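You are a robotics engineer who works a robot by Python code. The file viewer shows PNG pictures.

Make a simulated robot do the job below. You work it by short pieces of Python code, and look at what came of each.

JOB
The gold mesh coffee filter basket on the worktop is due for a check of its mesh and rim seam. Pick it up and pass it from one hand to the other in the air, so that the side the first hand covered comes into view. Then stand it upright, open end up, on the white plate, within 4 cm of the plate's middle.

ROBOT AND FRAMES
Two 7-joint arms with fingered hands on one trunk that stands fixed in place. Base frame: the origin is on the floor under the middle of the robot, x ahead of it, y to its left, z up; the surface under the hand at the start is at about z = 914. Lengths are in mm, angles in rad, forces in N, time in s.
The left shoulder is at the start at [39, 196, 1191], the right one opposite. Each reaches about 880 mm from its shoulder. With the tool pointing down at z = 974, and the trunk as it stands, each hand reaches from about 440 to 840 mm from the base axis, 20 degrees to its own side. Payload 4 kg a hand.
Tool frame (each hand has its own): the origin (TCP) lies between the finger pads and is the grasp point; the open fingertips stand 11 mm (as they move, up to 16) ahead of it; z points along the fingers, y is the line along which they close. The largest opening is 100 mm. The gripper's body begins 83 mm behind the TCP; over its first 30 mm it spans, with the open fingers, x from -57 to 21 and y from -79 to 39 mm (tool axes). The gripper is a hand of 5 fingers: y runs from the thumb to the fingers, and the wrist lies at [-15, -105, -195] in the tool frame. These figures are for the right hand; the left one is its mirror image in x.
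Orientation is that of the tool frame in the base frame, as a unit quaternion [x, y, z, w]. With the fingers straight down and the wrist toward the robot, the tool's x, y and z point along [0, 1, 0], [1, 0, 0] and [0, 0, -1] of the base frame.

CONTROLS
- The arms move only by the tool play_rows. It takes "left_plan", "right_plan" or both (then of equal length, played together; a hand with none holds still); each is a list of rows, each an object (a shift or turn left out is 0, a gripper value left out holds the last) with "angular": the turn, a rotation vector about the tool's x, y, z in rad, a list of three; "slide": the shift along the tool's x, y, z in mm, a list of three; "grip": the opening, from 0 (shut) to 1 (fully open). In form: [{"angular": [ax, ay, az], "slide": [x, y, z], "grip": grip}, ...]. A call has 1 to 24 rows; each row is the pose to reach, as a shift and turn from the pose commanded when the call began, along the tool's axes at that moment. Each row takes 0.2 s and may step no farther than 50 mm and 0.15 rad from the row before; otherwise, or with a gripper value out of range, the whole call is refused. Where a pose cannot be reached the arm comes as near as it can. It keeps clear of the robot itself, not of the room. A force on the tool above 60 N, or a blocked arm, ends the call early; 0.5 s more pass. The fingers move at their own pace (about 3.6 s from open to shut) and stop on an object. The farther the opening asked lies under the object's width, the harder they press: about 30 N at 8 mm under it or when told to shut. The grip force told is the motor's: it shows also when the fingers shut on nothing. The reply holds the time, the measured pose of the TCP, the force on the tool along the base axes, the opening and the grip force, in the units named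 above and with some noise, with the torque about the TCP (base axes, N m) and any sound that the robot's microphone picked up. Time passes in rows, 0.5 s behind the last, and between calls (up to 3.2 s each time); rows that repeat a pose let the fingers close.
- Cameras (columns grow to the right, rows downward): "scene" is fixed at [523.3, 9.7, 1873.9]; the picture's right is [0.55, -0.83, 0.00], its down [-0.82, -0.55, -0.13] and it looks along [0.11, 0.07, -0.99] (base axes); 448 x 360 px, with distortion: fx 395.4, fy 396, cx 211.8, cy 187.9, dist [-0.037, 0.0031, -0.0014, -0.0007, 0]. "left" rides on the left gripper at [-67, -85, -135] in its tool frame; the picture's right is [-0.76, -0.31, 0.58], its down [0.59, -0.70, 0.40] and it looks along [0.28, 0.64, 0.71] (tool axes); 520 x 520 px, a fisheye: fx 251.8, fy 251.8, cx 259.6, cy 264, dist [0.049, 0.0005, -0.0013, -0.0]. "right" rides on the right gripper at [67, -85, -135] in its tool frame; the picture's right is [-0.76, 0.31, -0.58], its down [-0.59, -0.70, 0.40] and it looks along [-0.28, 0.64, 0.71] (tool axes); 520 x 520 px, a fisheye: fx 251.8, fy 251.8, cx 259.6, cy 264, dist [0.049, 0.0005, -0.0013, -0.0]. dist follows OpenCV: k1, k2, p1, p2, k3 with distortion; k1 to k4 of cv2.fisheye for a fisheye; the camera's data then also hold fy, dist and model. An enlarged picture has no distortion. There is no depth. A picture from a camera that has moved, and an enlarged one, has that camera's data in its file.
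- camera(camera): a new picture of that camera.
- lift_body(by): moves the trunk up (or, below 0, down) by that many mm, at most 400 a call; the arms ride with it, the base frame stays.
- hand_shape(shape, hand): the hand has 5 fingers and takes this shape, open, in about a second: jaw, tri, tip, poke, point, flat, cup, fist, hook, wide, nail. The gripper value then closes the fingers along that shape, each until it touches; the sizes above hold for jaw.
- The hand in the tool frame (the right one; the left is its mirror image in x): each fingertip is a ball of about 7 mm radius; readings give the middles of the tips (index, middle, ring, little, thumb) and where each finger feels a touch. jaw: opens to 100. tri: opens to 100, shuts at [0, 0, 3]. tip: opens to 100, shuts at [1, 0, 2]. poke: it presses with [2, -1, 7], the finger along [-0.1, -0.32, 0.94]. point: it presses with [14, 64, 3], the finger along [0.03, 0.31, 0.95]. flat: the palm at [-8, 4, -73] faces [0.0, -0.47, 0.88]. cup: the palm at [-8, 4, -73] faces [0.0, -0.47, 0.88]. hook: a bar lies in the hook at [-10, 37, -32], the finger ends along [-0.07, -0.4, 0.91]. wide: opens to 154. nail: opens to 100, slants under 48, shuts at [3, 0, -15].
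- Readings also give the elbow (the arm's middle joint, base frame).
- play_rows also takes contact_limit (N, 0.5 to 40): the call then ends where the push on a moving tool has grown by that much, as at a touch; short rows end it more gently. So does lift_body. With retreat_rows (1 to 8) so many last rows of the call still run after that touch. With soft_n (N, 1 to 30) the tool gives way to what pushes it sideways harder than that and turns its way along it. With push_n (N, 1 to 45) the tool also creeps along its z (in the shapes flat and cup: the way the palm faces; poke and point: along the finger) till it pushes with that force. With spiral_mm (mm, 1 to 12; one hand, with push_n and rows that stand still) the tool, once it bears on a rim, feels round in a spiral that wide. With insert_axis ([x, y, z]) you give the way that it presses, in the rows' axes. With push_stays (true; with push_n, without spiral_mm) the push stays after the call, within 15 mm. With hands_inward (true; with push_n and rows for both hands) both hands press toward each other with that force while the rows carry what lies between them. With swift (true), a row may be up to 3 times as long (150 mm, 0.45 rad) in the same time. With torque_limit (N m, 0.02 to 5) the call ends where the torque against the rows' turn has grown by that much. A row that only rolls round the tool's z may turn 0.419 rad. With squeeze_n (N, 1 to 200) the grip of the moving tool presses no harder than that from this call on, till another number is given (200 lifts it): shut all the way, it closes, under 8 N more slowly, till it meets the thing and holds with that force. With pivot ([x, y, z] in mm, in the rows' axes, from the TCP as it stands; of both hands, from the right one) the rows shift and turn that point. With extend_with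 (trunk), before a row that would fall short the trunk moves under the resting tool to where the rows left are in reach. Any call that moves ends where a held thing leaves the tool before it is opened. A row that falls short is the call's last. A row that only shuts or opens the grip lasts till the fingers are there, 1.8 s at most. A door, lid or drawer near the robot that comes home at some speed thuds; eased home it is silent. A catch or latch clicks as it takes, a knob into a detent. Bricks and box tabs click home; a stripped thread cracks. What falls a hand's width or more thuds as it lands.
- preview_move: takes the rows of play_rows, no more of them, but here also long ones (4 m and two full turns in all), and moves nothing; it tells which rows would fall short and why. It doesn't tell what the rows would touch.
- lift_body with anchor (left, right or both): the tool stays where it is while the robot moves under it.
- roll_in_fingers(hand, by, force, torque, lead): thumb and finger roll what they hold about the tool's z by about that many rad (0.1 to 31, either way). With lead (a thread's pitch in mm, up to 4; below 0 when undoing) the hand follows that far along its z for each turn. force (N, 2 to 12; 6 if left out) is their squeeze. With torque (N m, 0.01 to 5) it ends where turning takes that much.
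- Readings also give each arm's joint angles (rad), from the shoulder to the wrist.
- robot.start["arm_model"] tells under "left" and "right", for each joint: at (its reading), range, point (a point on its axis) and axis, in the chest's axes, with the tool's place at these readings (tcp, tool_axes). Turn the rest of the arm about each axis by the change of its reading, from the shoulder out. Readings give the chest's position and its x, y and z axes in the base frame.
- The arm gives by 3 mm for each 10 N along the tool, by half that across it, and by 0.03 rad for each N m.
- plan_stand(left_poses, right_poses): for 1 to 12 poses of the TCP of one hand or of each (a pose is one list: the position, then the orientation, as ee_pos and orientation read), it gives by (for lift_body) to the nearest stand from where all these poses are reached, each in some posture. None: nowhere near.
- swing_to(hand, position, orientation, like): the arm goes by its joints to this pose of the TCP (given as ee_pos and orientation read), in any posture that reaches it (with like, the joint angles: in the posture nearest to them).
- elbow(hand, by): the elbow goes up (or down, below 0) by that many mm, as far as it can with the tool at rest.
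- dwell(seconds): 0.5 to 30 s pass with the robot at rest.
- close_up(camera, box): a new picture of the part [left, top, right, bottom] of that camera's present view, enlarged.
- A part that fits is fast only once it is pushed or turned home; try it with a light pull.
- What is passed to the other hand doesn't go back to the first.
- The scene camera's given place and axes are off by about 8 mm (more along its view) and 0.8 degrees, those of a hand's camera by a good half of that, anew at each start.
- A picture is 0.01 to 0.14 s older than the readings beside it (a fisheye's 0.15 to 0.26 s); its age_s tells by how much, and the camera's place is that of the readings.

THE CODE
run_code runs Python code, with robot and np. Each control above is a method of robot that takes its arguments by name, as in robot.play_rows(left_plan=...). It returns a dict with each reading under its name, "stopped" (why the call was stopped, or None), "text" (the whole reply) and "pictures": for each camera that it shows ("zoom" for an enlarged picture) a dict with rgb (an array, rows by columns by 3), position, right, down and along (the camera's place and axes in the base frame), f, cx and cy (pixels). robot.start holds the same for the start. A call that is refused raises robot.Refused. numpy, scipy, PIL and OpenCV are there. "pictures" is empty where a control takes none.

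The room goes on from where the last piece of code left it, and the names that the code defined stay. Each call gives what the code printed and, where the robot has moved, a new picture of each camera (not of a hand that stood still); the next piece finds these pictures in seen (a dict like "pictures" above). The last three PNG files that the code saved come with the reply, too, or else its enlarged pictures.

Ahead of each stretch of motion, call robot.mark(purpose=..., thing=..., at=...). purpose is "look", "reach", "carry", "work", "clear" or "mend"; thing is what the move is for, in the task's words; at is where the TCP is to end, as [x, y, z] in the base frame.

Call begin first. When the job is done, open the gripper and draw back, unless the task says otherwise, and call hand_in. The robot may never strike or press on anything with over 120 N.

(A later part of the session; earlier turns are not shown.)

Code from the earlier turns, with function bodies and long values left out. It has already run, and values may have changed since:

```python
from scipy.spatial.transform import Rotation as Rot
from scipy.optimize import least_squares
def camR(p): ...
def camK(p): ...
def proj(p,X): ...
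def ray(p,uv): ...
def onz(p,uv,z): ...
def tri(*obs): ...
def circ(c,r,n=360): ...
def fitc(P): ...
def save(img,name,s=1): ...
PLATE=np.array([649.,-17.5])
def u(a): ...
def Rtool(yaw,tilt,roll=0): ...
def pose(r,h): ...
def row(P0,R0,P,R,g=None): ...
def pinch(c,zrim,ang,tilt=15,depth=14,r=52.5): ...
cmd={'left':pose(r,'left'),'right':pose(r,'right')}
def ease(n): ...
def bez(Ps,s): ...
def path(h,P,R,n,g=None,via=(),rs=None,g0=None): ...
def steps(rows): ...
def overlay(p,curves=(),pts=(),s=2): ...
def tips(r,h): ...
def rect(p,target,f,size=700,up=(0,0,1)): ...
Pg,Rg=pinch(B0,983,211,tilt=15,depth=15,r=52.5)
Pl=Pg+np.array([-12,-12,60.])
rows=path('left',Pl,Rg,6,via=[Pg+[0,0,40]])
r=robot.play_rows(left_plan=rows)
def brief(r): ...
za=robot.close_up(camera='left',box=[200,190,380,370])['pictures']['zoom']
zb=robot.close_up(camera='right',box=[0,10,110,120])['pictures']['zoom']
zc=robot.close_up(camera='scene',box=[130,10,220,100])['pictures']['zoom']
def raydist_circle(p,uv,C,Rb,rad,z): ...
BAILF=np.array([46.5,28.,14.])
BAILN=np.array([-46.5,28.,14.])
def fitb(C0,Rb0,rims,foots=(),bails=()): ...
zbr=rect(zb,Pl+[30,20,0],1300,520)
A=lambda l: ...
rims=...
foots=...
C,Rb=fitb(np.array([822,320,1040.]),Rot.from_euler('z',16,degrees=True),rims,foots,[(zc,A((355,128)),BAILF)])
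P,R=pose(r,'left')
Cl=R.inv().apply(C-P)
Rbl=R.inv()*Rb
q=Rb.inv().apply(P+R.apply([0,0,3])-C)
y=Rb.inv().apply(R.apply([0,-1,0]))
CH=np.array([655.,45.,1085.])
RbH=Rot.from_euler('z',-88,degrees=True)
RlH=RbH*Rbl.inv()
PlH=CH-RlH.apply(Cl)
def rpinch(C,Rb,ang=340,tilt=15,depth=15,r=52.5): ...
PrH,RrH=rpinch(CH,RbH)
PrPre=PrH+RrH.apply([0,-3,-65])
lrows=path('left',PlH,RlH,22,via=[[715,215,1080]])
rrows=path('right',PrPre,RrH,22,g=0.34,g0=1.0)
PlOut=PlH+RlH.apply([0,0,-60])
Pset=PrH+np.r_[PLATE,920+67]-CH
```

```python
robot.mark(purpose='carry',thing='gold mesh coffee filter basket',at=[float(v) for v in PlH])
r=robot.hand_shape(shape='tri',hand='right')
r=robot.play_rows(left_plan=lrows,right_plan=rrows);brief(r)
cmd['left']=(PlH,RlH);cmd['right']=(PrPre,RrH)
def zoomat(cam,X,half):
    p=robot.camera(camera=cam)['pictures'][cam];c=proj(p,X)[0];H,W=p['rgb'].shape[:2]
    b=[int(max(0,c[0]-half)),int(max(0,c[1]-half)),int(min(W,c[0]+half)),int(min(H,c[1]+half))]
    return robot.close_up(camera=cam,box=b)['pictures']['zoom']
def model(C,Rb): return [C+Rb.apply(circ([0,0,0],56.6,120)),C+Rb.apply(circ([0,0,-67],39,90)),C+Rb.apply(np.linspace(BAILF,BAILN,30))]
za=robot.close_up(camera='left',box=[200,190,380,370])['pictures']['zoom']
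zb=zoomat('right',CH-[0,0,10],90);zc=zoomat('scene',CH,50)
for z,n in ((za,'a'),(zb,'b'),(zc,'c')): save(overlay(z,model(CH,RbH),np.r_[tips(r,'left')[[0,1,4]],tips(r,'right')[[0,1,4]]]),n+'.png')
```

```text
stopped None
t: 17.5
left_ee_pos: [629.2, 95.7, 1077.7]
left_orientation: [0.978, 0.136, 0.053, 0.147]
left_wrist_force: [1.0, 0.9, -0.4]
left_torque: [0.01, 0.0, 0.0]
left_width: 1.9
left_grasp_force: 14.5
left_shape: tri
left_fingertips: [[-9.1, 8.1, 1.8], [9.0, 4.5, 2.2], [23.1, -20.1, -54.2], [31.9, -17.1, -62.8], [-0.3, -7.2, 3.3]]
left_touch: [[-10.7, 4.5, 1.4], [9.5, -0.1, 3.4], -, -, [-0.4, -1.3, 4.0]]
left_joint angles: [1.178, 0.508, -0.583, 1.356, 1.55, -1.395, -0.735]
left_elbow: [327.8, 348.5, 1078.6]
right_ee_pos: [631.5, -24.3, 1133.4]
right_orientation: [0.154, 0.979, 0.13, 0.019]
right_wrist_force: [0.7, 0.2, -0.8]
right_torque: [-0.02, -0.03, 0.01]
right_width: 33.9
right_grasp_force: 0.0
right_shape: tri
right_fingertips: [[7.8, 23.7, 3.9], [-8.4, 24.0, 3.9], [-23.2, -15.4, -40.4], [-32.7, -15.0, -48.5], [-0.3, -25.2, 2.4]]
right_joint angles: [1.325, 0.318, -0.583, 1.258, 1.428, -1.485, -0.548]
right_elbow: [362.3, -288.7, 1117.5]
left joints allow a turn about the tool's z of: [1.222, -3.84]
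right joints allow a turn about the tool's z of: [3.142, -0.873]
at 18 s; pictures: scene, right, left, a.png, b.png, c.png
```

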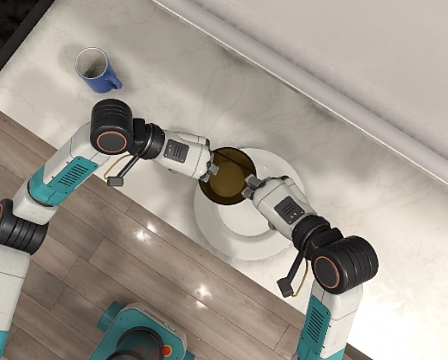

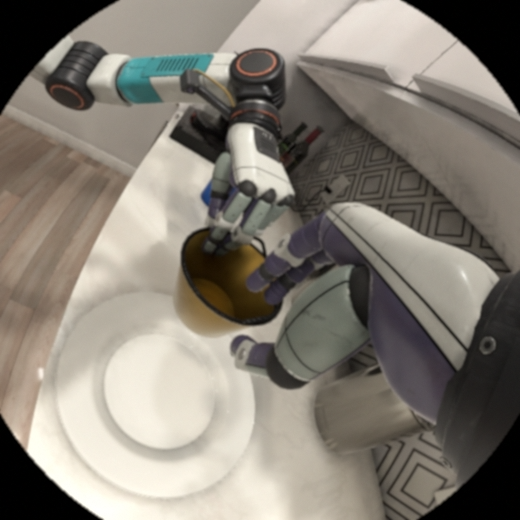

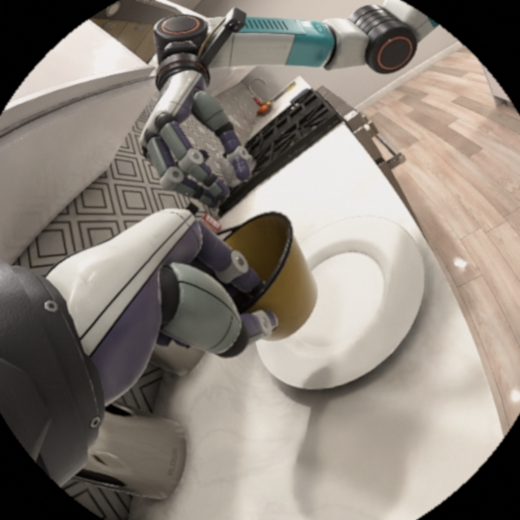

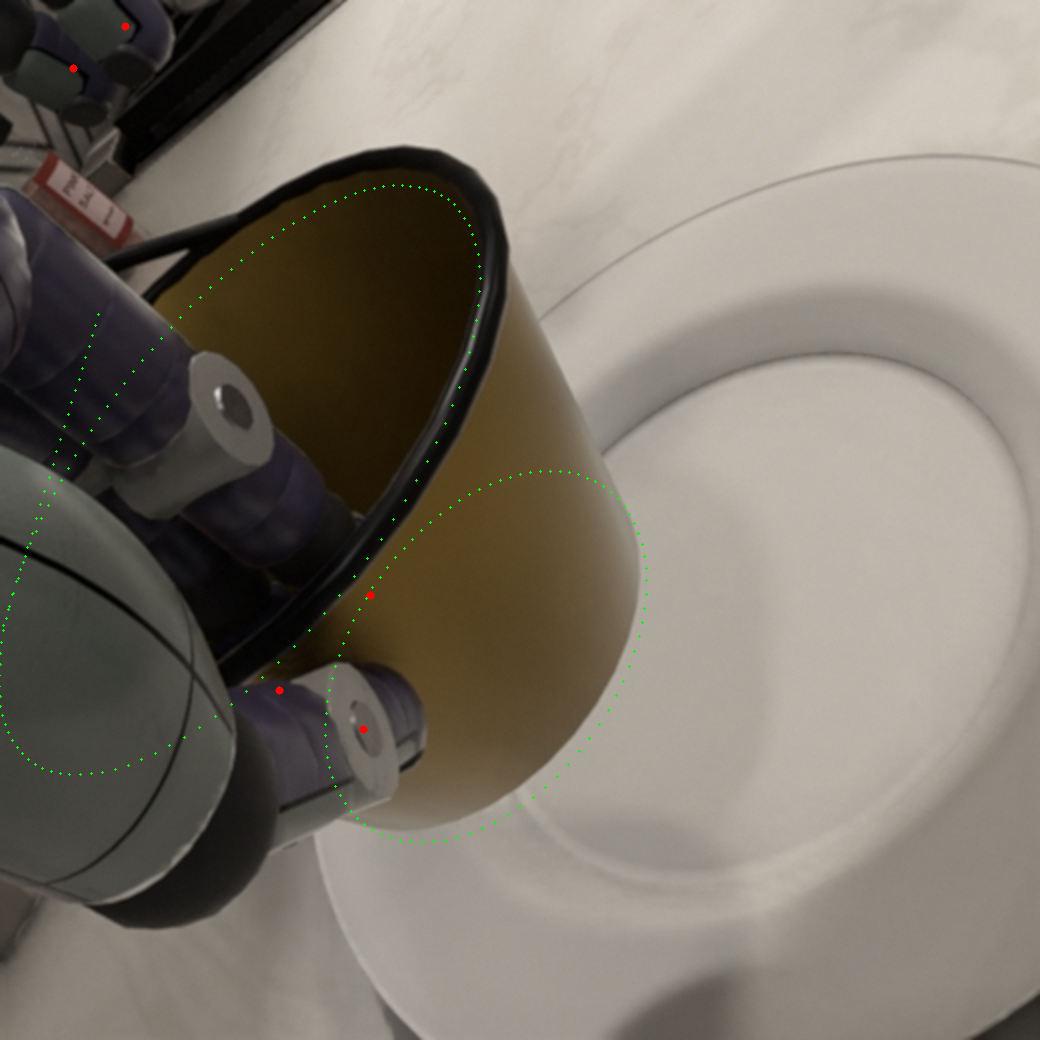

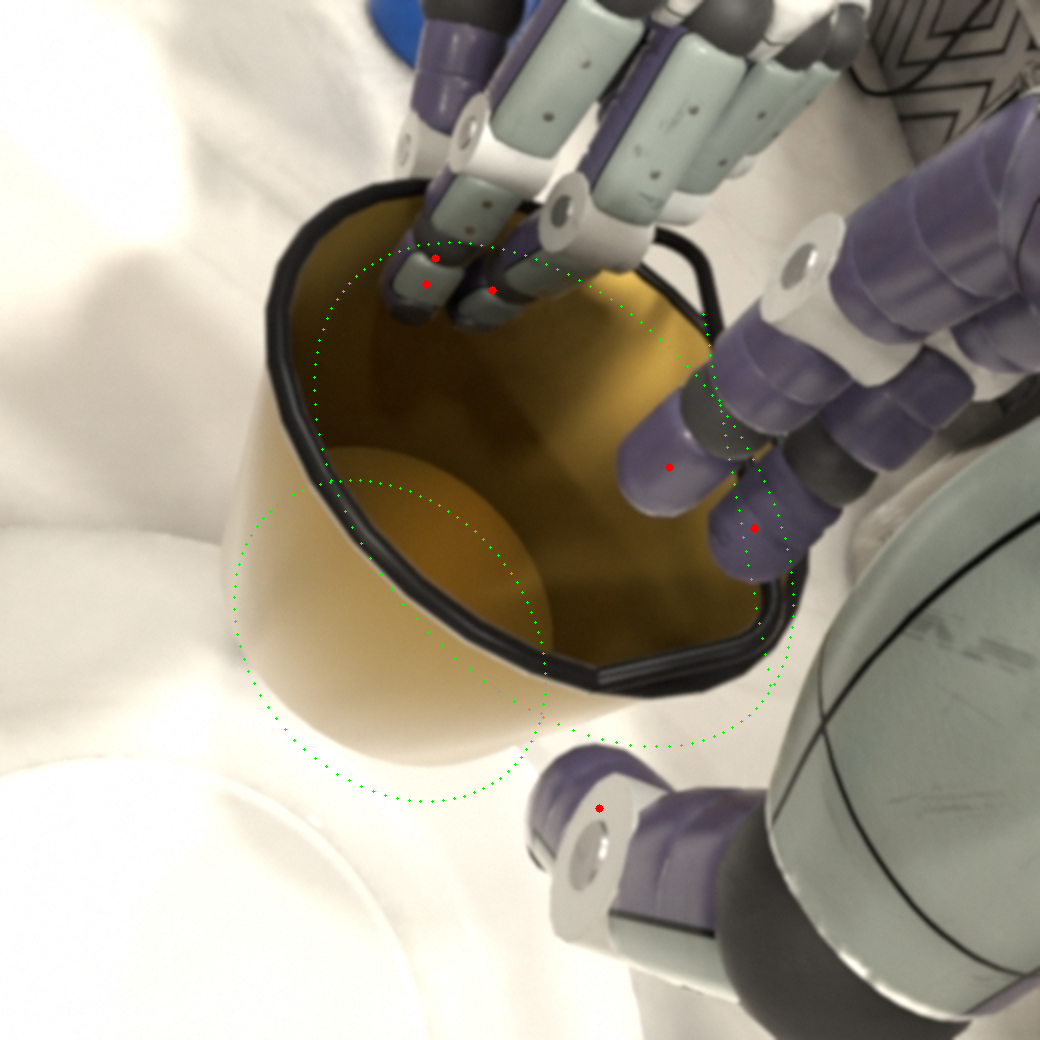

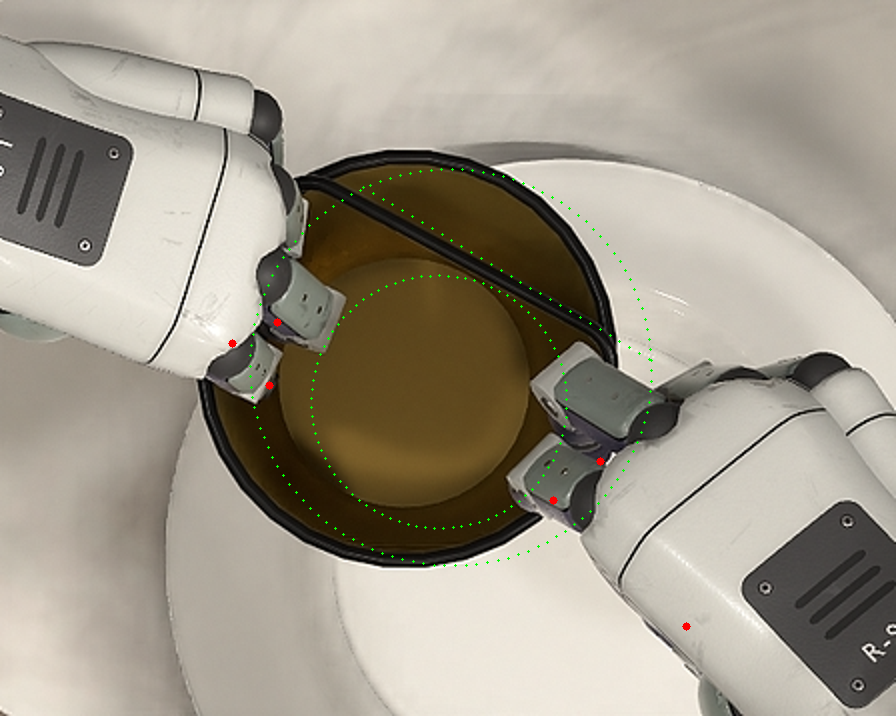

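```python
rimL=(za,A([(170,278),(290,194),(350,165),(405,156),(455,172),(488,215),(494,280),(470,365),(420,465),(355,555),(290,618),(240,658)]))
rimR=(zb,A([(410,187),(355,200),(305,240),(280,300),(280,365),(305,450),(355,530),(415,590),(480,635),(550,668),(690,682),(745,662),(795,595),(680,300)]))
rimS=(zc,A([(207,400),(230,468),(280,522),(345,553),(420,560),(490,540),(606,320),(575,238),(520,188),(440,159),(360,163)]))
ftL=(za,A([(639,580),(622,660),(582,730),(520,790),(460,822),(410,830)]))
ftR=(zb,A([(223,590),(240,648),(285,708),(350,752),(420,766),(480,757)]))
bR=(zb,A((690,245)),BAILN);bR2=(zb,A((762,630)),BAILF)
C1,Rb1=fitb(CH,RbH,[rimL,rimR],[ftL,ftR],[bR,bR2])
C2,Rb2=fitb(CH,RbH,[rimR],[ftR],[bR,bR2])
C3,Rb3=fitb(C1,Rb1,[rimL],[ftL])
print('scene',fitc(onz(zc,rimS[1],C1[2])))
b=onz(zc,A([(335,192),(590,331)]),C1[2]+14);print('bail dir',np.degrees(np.arctan2(*(b[1]-b[0])[1::-1])))
for C,Rb in ((C1,Rb1),(C2,Rb2),(C3,Rb3)):
    P,R=pose(r,'left')
    q=Rb.inv().apply(P+R.apply([0,0,3])-C);print('pinch in basket',q,np.degrees(np.arctan2(q[1],q[0]))%360,np.hypot(*q[:2]),'wall r',56.6+q[2]*17.6/67)
for z,n in ((za,'a'),(zb,'b'),(zc,'c')): save(overlay(z,model(C1,Rb1),np.r_[tips(r,'left')[[0,1,4]],tips(r,'right')[[0,1,4]]]),n+'.png')
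```

```text
C [ 646.14    48.246 1093.553] axis [-0.059 -0.009  0.998] tilt 3.4 yaw -85.9 rms 1.11
C [ 643.602   46.422 1095.989] axis [-0.062  0.007  0.998] tilt 3.6 yaw -87.2 rms 0.58
C [ 648.988   47.203 1092.41 ] axis [-0.061 -0.008  0.998] tilt 3.5 yaw -85.5 rms 0.32
scene (array([648.668,  56.513,  57.414]), np.float64(0.9997222586556731))
bail dir -85.45573473451178
pinch in basket [-47.588 -14.265 -18.143] 196.68657869614375 49.67965628814767 wall r 51.834202445902086
pinch in basket [-49.313 -12.795 -19.87 ] 194.54529208343678 50.94620473668365 wall r 51.38053147077604
pinch in basket [-48.972 -16.662 -16.745] 198.78964998782982 51.72927769444149 wall r 52.201432762559335
at 18 s; pictures: a.png, b.png, c.png
```

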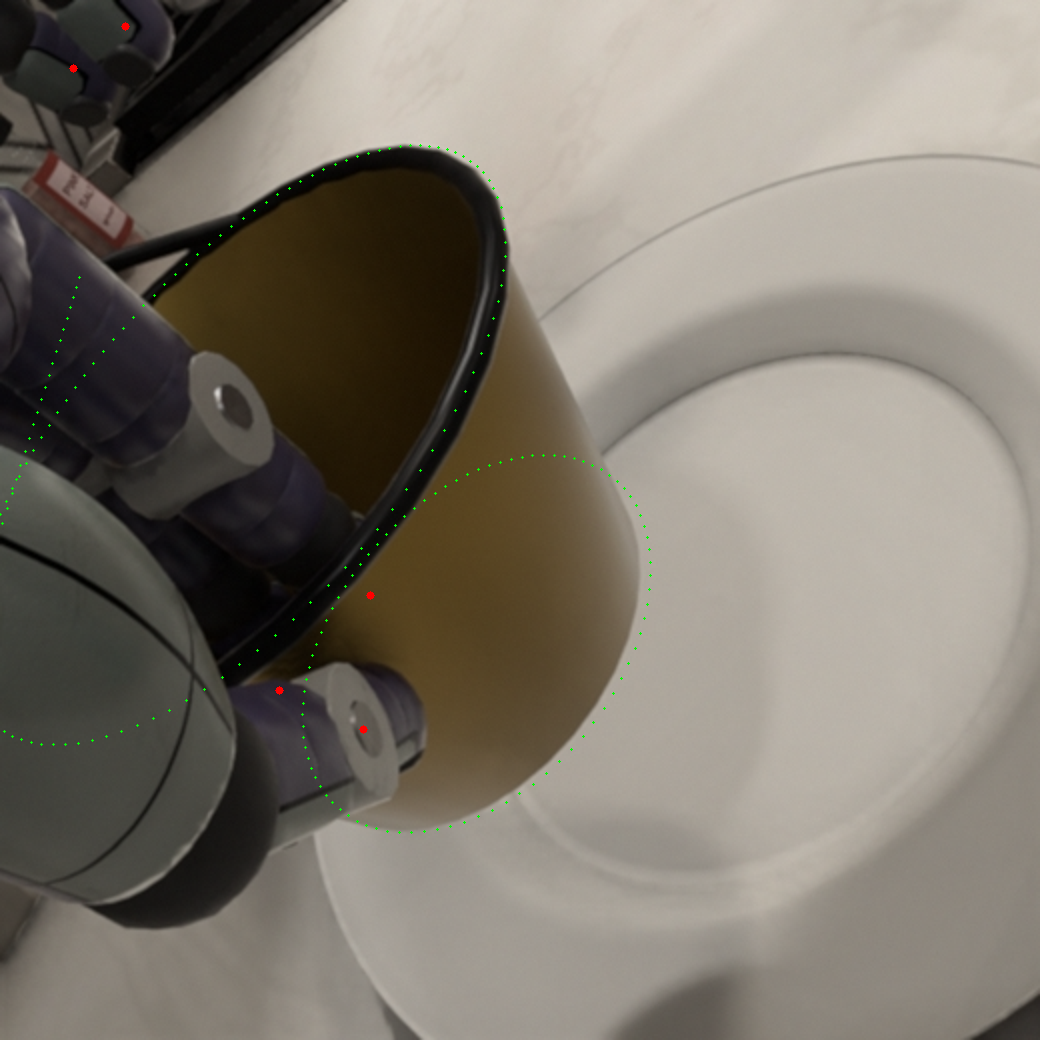

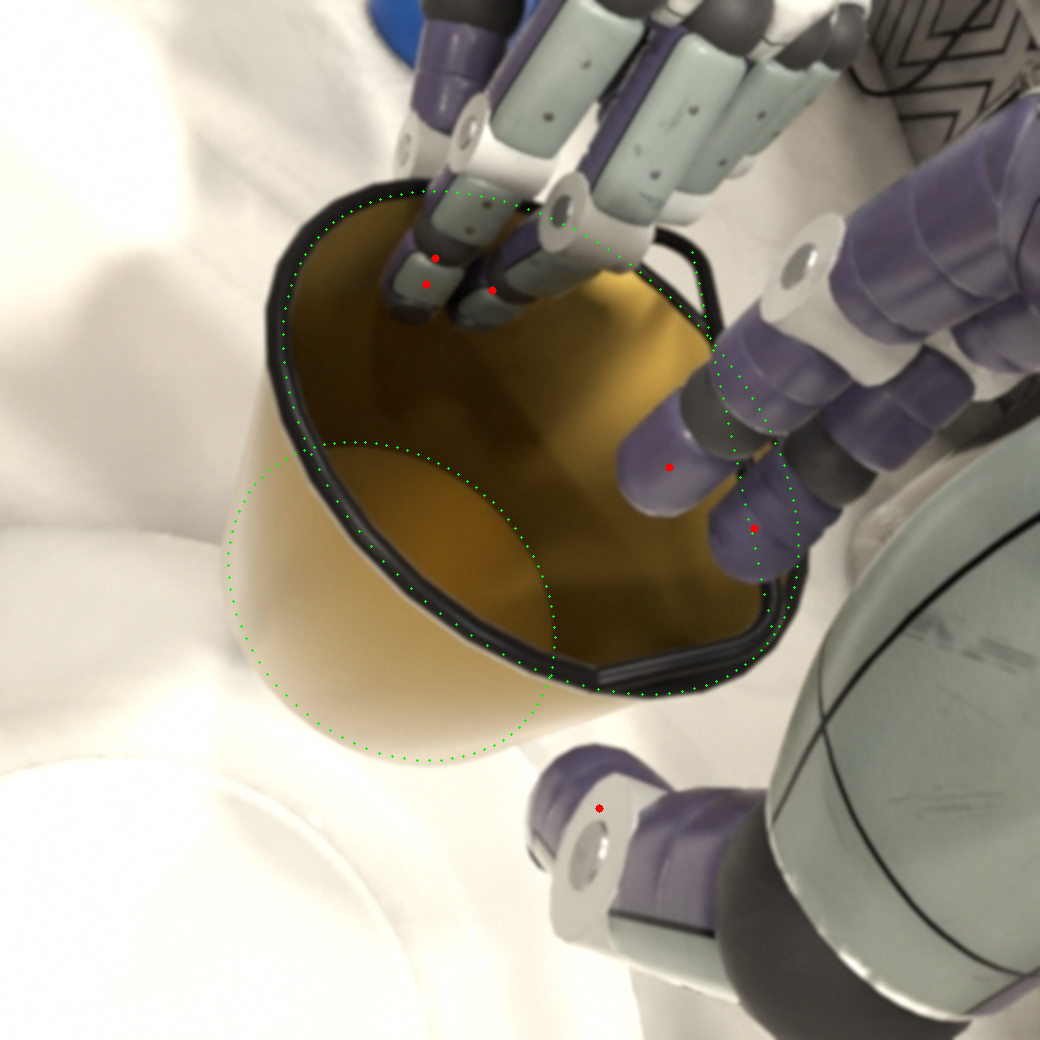

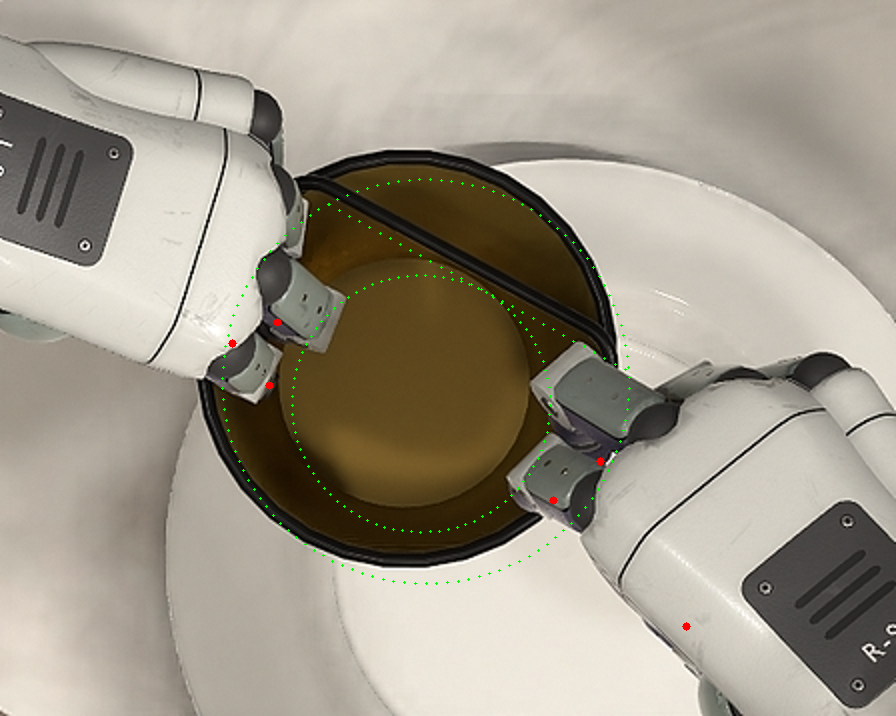

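```python
Cb=np.array([646.5,46.6,1094.]);Rbb=Rot.from_rotvec([0,-0.06,0])*Rot.from_euler('z',-86,degrees=True)
PrH,RrH=rpinch(Cb,Rbb,ang=338,depth=16,r=52.3);print(PrH)
robot.mark(purpose='reach',thing='gold mesh coffee filter basket',at=[float(v) for v in PrH])
rows=path('right',PrH,RrH,7,via=[PrH+RrH.apply([0,0,-35])],rs=lambda s:s*1.6)
r=robot.play_rows(right_plan=rows,contact_limit=3);brief(r);cmd['right']=(PrH,RrH)
za=robot.close_up(camera='left',box=[180,150,380,350])['pictures']['zoom']
zb=robot.close_up(camera='right',box=[140,190,320,370])['pictures']['zoom'];zc=zoomat('scene',CH,50)
for z,n in ((za,'a'),(zb,'b'),(zc,'c')): save(overlay(z,model(Cb,Rbb),np.r_[tips(r,'left')[[0,1,4]],tips(r,'right')[[0,1,4]]]),n+'.png')
```

```text
[ 631.207   -3.14  1079.056]
stopped None
t: 21.2
left_ee_pos: [629.3, 95.9, 1077.7]
left_orientation: [0.978, 0.136, 0.053, 0.147]
left_wrist_force: [0.2, -0.5, 0.4]
left_torque: [-0.01, 0.04, 0.01]
left_width: 2.3
left_grasp_force: 14.8
left_shape: tri
left_fingertips: [[-9.1, 8.1, 1.8], [9.0, 4.5, 2.2], [23.1, -20.1, -54.2], [31.9, -17.1, -62.8], [-0.3, -7.2, 3.3]]
left_touch: [[-11.5, 4.0, 1.1], [9.2, -0.2, 2.5], -, -, [0.2, -1.8, 2.4]]
left_joint angles: [1.178, 0.508, -0.583, 1.356, 1.55, -1.395, -0.735]
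left_elbow: [327.8, 348.5, 1078.6]
right_ee_pos: [629.6, -3.6, 1080.1]
right_orientation: [0.15, 0.979, 0.133, 0.049]
right_wrist_force: [0.6, -0.2, -0.6]
right_torque: [0.0, -0.01, 0.03]
right_width: 33.9
right_grasp_force: 0.1
right_shape: tri
right_fingertips: [[7.8, 23.7, 3.9], [-8.4, 24.0, 3.9], [-23.2, -15.4, -40.4], [-32.7, -15.0, -48.5], [-0.3, -25.2, 2.4]]
right_joint angles: [1.201, 0.319, -0.609, 1.358, 1.356, -1.375, -0.574]
right_elbow: [349.9, -285.3, 1075.8]
right joints allow a turn about the tool's z of: [3.316, -1.047]
at 21 s; pictures: scene, right, a.png, b.png, c.png
```

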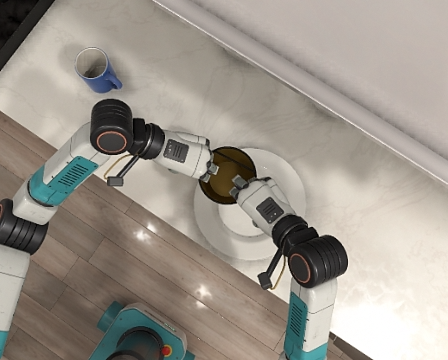

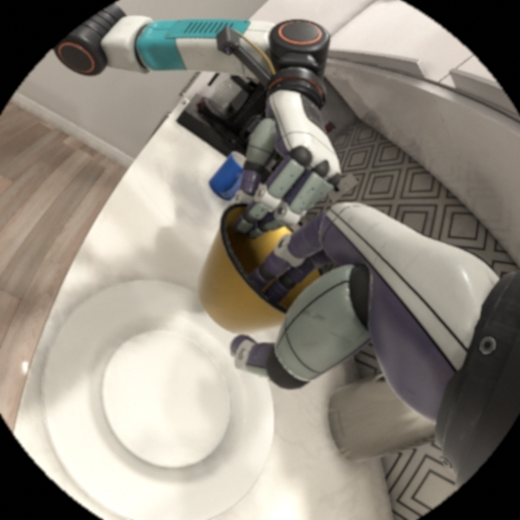

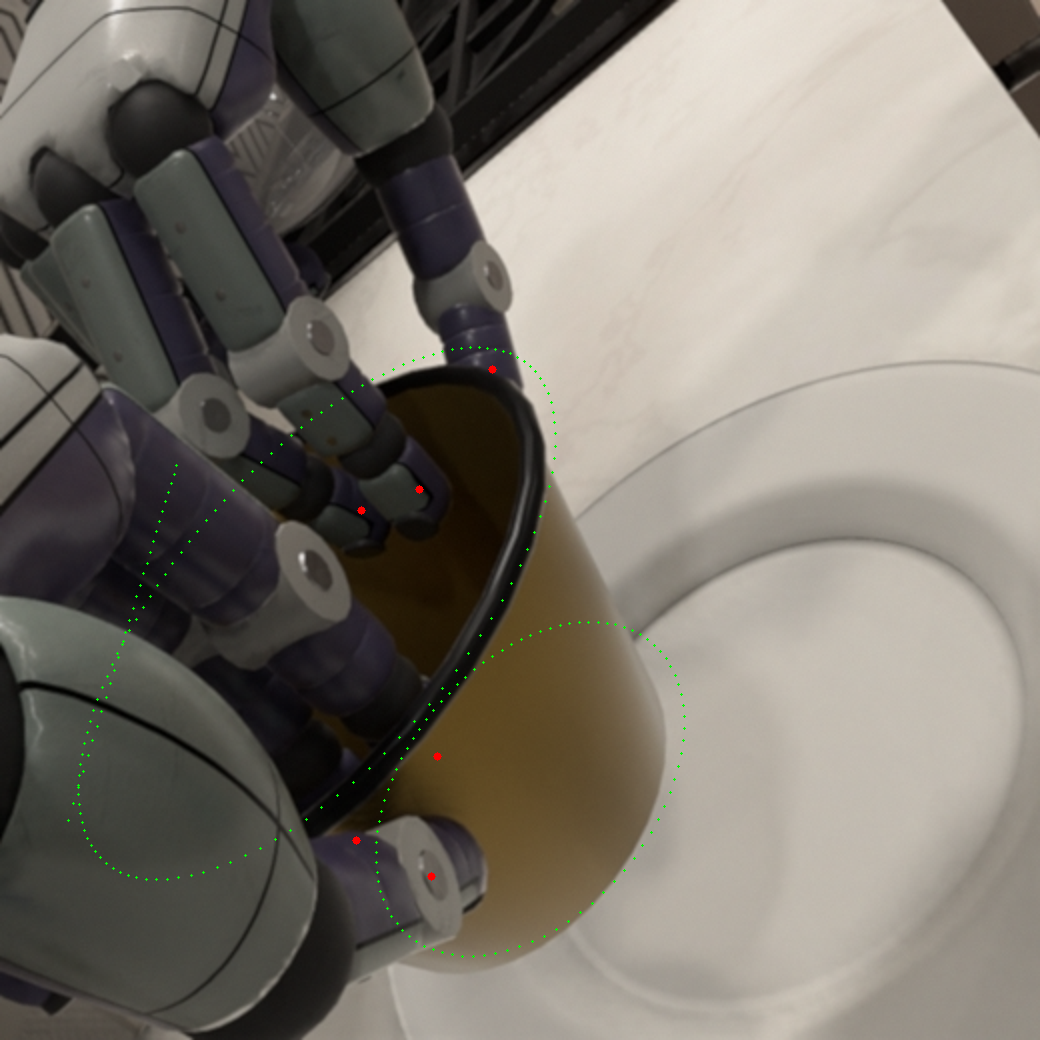

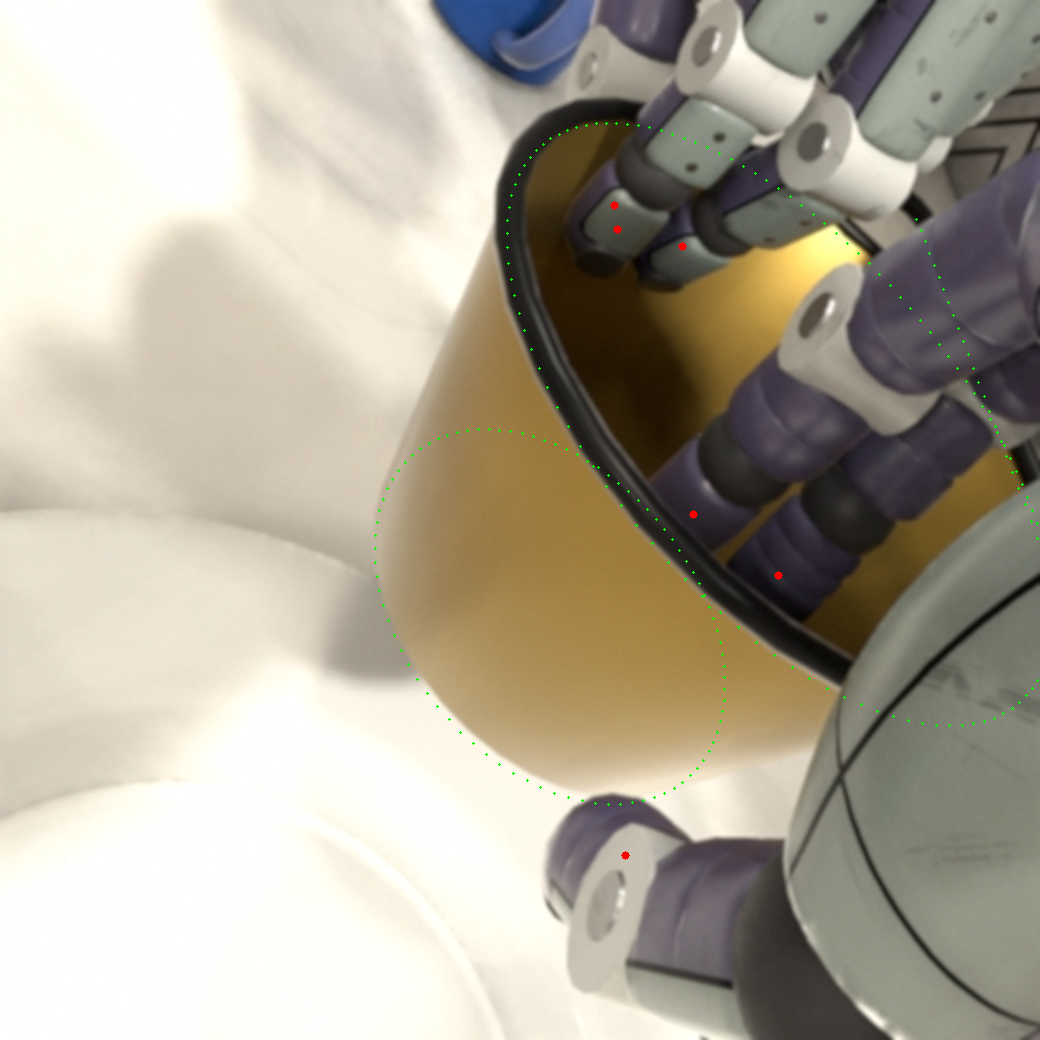

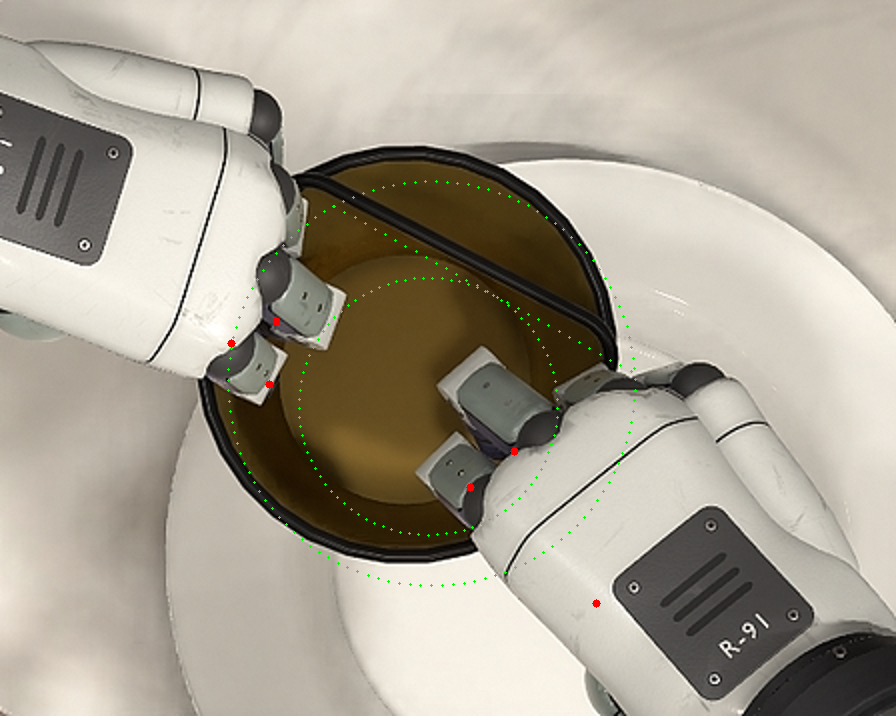

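```python
P2=PrH+RrH.apply([0,1.8,1.0])
rows=[row(*cmd['right'],P2,RrH,0.25),row(*cmd['right'],P2,RrH,0),row(*cmd['right'],P2,RrH,0),row(*cmd['right'],P2,RrH,0)]
r=robot.play_rows(right_plan=rows,squeeze_n=15);brief(r);cmd['right']=(P2,RrH)
za=robot.close_up(camera='left',box=[180,150,380,350])['pictures']['zoom']
zb=robot.close_up(camera='right',box=[140,190,320,370])['pictures']['zoom'];zc=zoomat('scene',CH,50)
for z,n in ((za,'a'),(zb,'b'),(zc,'c')): save(overlay(z),n+'.png')
```

```text
stopped None
t: 24.1
left_ee_pos: [629.3, 95.6, 1077.6]
left_orientation: [0.978, 0.136, 0.053, 0.147]
left_wrist_force: [0.7, -0.9, -0.9]
left_mean force: [0.07, -1.01, -0.65]
left_torque: [0.03, 0.04, -0.05]
left_width: 3.1
left_grasp_force: 15.1
left_shape: tri
left_fingertips: [[-9.1, 8.1, 1.8], [9.0, 4.5, 2.2], [23.1, -20.1, -54.2], [31.9, -17.1, -62.8], [0.5, -7.5, 2.8]]
left_touch: [[-11.4, 4.3, 1.8], [9.1, 0.7, 2.8], -, -, [0.7, -1.8, 2.4]]
left_joint angles: [1.178, 0.506, -0.583, 1.354, 1.55, -1.396, -0.735]
left_elbow: [327.8, 348.5, 1078.6]
right_ee_pos: [629.1, -0.9, 1077.4]
right_orientation: [0.15, 0.979, 0.133, 0.049]
right_wrist_force: [0.5, 1.6, -0.1]
right_mean force: [0.13, 1.07, 0.22]
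right_torque: [0.03, -0.04, 0.0]
right_width: 4.6
right_grasp_force: 10.4
right_shape: tri
right_fingertips: [[9.0, 11.4, 2.9], [-9.1, 11.0, 4.4], [-23.2, -18.5, -51.9], [-31.1, -18.5, -59.5], [0.0, -4.5, 1.0]]
right_touch: [[9.9, 6.9, 2.7], [-10.2, 5.9, 4.3], -, -, [0.8, 2.3, 1.2]]
right_joint angles: [1.199, 0.316, -0.611, 1.356, 1.354, -1.374, -0.574]
right_elbow: [349.3, -287.5, 1076.8]
right joints allow a turn about the tool's z of: [3.316, -1.047]
at 24 s; pictures: scene, right, a.png, b.png, c.png
```

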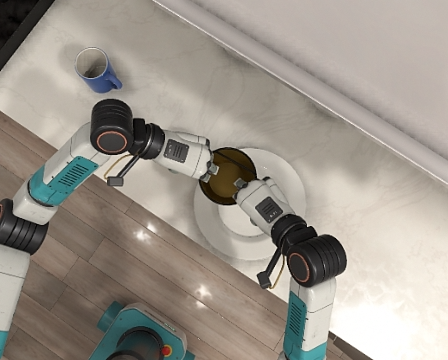

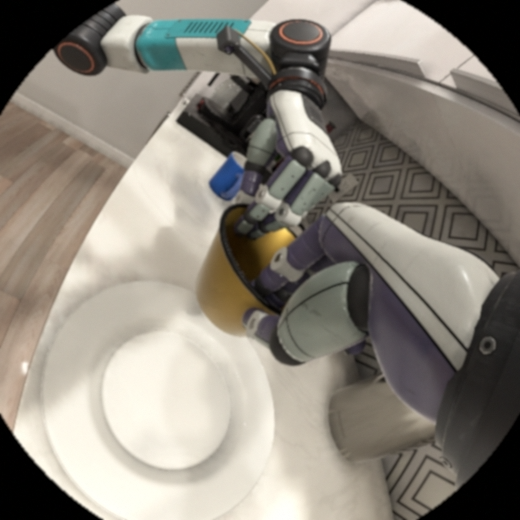

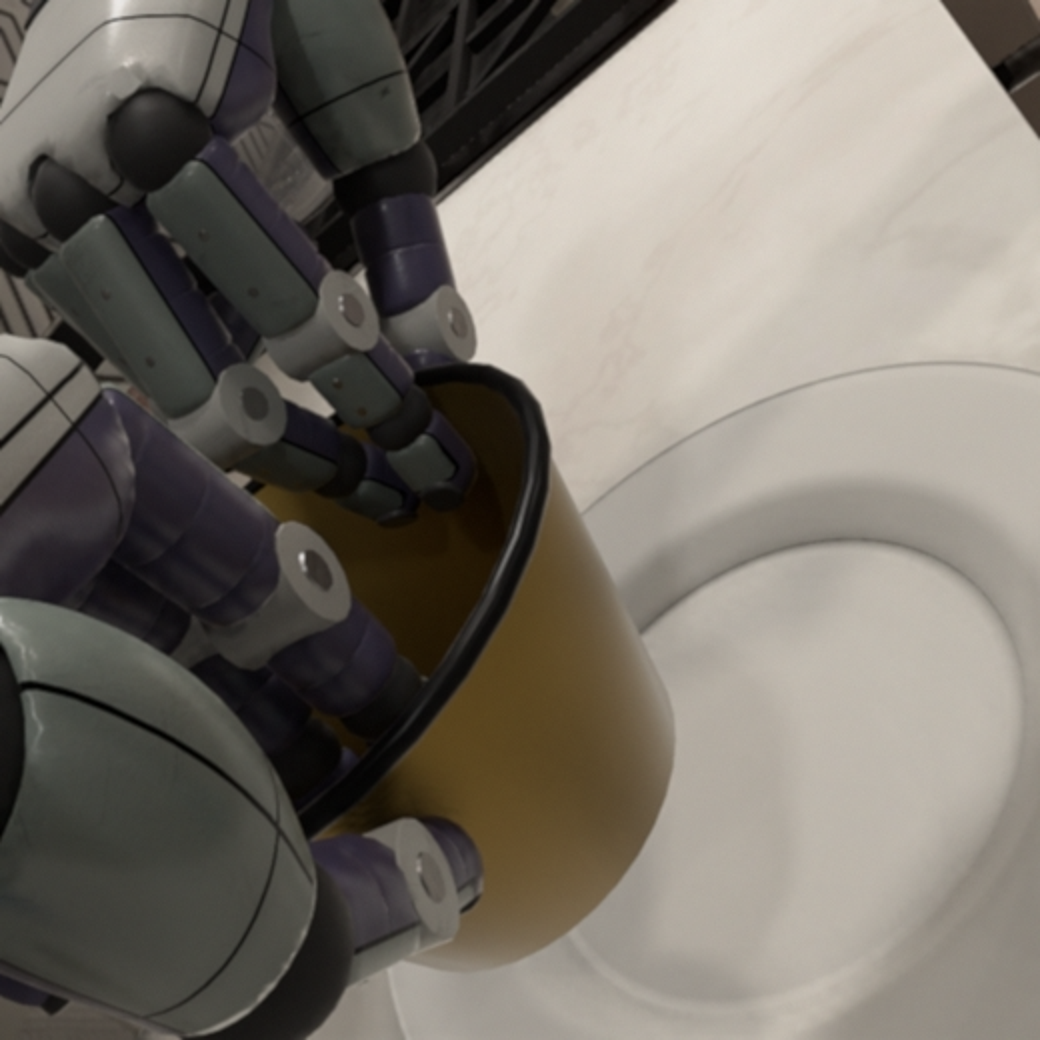

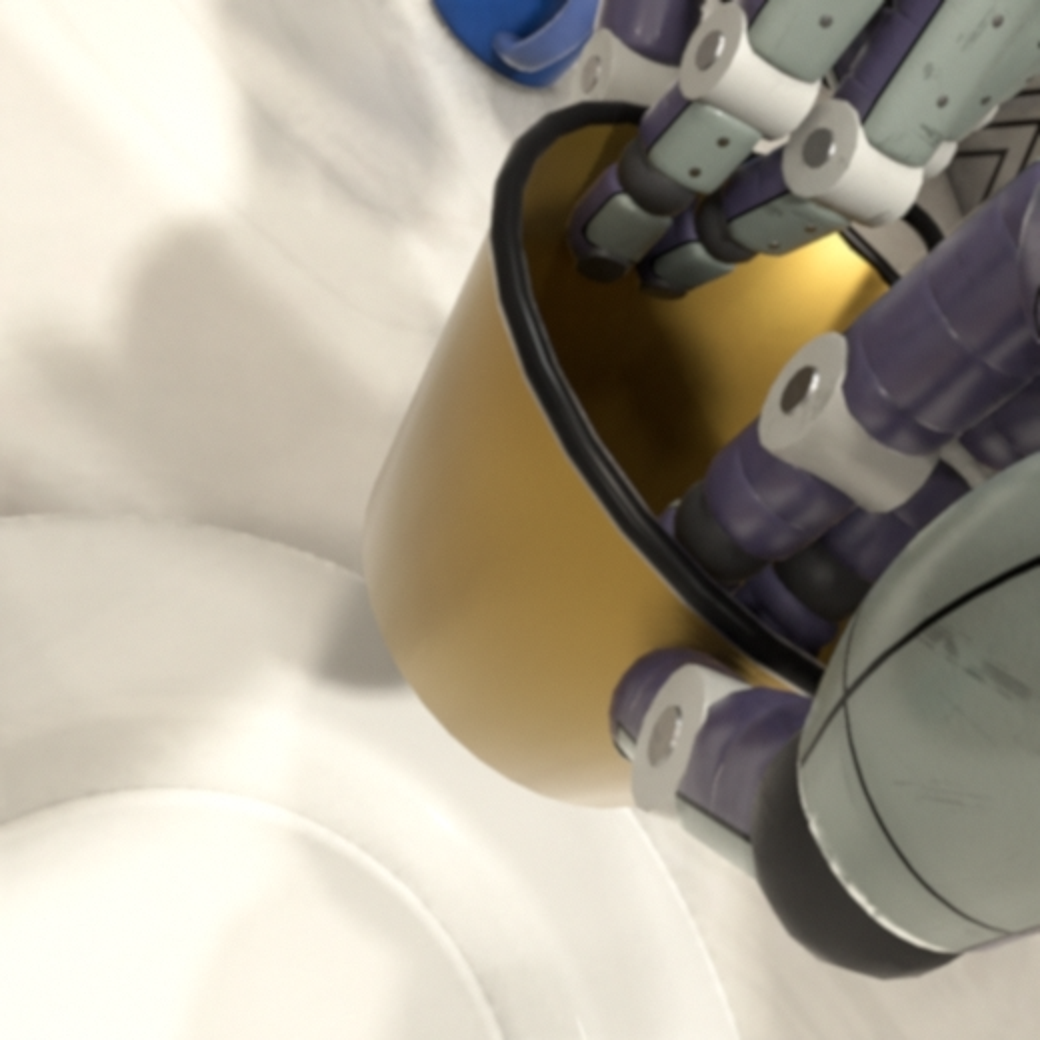

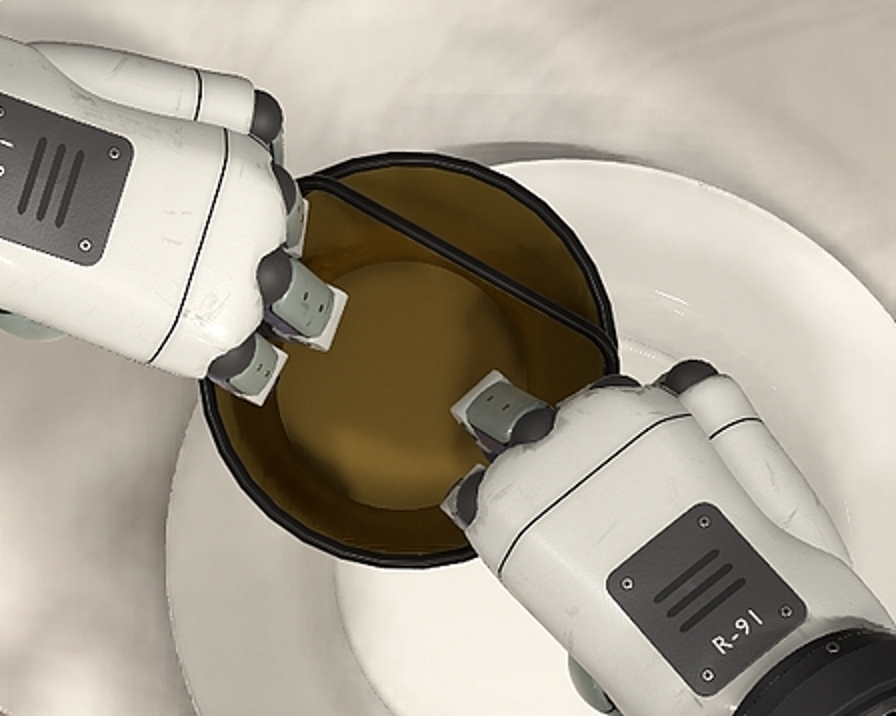

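```python
PlOut=np.array([585.,235.,1165.])
robot.mark(purpose='clear',thing='gold mesh coffee filter basket',at=[float(v) for v in PlOut])
rows=path('left',PlOut,RlH,12,via=[PlH+RlH.apply([0,0,-60]),PlH+RlH.apply([0,0,-95])]);print(steps(rows));print(np.array([x['slide'] for x in rows]))
pv=robot.preview_move(left_plan=rows)['text'];print(pv)
if pv.startswith('every row'):
    r=robot.play_rows(left_plan=[{'grip':0.33}]);brief(r)
    if r['stopped'] is None and r['right_grasp_force']>8 and 'right_touch' in r:
        r=robot.play_rows(left_plan=rows);brief(r);cmd['left']=(PlOut,RlH)
za=zoomat('left',Cb-[0,0,25],65)
zb=robot.close_up(camera='right',box=[140,190,320,370])['pictures']['zoom'];zc=zoomat('scene',CH,50)
for z,n in ((za,'a'),(zb,'b'),(zc,'c')): save(overlay(z),n+'.png')
```

```text
(np.float64(25.079549023753668), np.float64(0.0))
[[   0.      -0.001   -3.045]
 [   0.001   -0.034  -11.728]
 [   0.01    -0.354  -24.828]
 [   0.048   -1.76   -40.689]
 [   0.157   -5.733  -57.633]
 [   0.385  -14.08   -74.264]
 [   0.769  -28.087  -89.593]
 [   1.3    -47.521 -102.984]
 [   1.917  -70.047 -113.991]
 [   2.503  -91.488 -122.235]
 [   2.927 -106.982 -127.365]
 [   3.082 -112.642 -129.109]]
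every row is in reach
left fingertips at the last pose, as now bent (base frame): [[578.0, 225.0, 1166.0], [594.0, 233.0, 1165.0], [593.0, 275.0, 1213.0], [602.0, 277.0, 1222.0], [584.0, 241.0, 1161.0]]
stopped None
t: 25.8
left_ee_pos: [629.3, 95.9, 1077.8]
left_orientation: [0.978, 0.136, 0.053, 0.147]
left_wrist_force: [0.2, -0.3, 0.1]
left_mean force: [-0.2, -0.33, -0.24]
left_torque: [0.01, 0.03, 0.01]
left_width: 36.5
left_grasp_force: 0.1
left_shape: tri
left_fingertips: [[-8.8, 26.3, 3.4], [8.9, 23.8, 3.2], [24.3, -17.2, -42.1], [32.7, -16.0, -50.0], [1.0, -25.9, 2.7]]
left_joint angles: [1.178, 0.508, -0.583, 1.356, 1.55, -1.395, -0.735]
left_elbow: [327.8, 348.5, 1078.6]
right_ee_pos: [630.7, -1.3, 1078.7]
right_orientation: [0.15, 0.979, 0.133, 0.049]
right_wrist_force: [-0.7, -0.3, -0.1]
right_mean force: [0.03, 0.54, -0.02]
right_torque: [0.0, 0.04, -0.01]
right_width: 4.5
right_grasp_force: 10.6
right_shape: tri
right_fingertips: [[7.5, 11.3, 2.8], [-9.1, 11.0, 4.4], [-23.8, -18.2, -54.6], [-31.7, -16.3, -63.7], [0.0, -4.5, 1.0]]
right_touch: [[10.3, 5.8, 3.6], [-10.1, 5.6, 2.7], -, -, [0.9, 0.7, 0.8]]
right_joint angles: [1.201, 0.316, -0.613, 1.354, 1.354, -1.374, -0.574]
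right_elbow: [349.3, -287.5, 1076.8]
left joints allow a turn about the tool's z of: [1.222, -3.84]
stopped None
t: 28.6
left_ee_pos: [584.3, 234.5, 1166.3]
left_orientation: [0.978, 0.136, 0.053, 0.147]
left_wrist_force: [0.1, -0.9, -0.2]
left_torque: [-0.01, 0.01, -0.01]
left_width: 34.9
left_grasp_force: 0.1
left_shape: tri
left_fingertips: [[-8.5, 23.8, 3.2], [8.9, 23.8, 3.2], [23.6, -16.3, -41.3], [32.1, -16.3, -49.4], [1.0, -25.9, 2.7]]
left_joint angles: [1.272, 0.737, -0.447, 1.337, 1.744, -1.637, -0.78]
left_elbow: [295.8, 418.3, 1122.8]
right_ee_pos: [630.6, -1.2, 1078.7]
right_orientation: [0.15, 0.979, 0.133, 0.049]
right_wrist_force: [-0.4, -0.1, -0.8]
right_torque: [-0.03, -0.01, -0.02]
right_width: 2.5
right_grasp_force: 10.5
right_shape: tri
right_fingertips: [[7.5, 11.3, 2.8], [-8.0, 10.2, 3.8], [-23.8, -18.2, -54.6], [-31.7, -16.3, -63.7], [0.0, -4.2, 1.2]]
right_touch: [[9.8, 5.5, 3.4], [-8.7, 5.2, 3.0], -, -, [0.5, 1.1, 2.1]]
right_joint angles: [1.201, 0.316, -0.611, 1.354, 1.354, -1.374, -0.574]
right_elbow: [348.9, -285.3, 1072.9]
left joints allow a turn about the tool's z of: [0.873, -4.014]
at 29 s; pictures: scene, left, a.png, b.png, c.png
```

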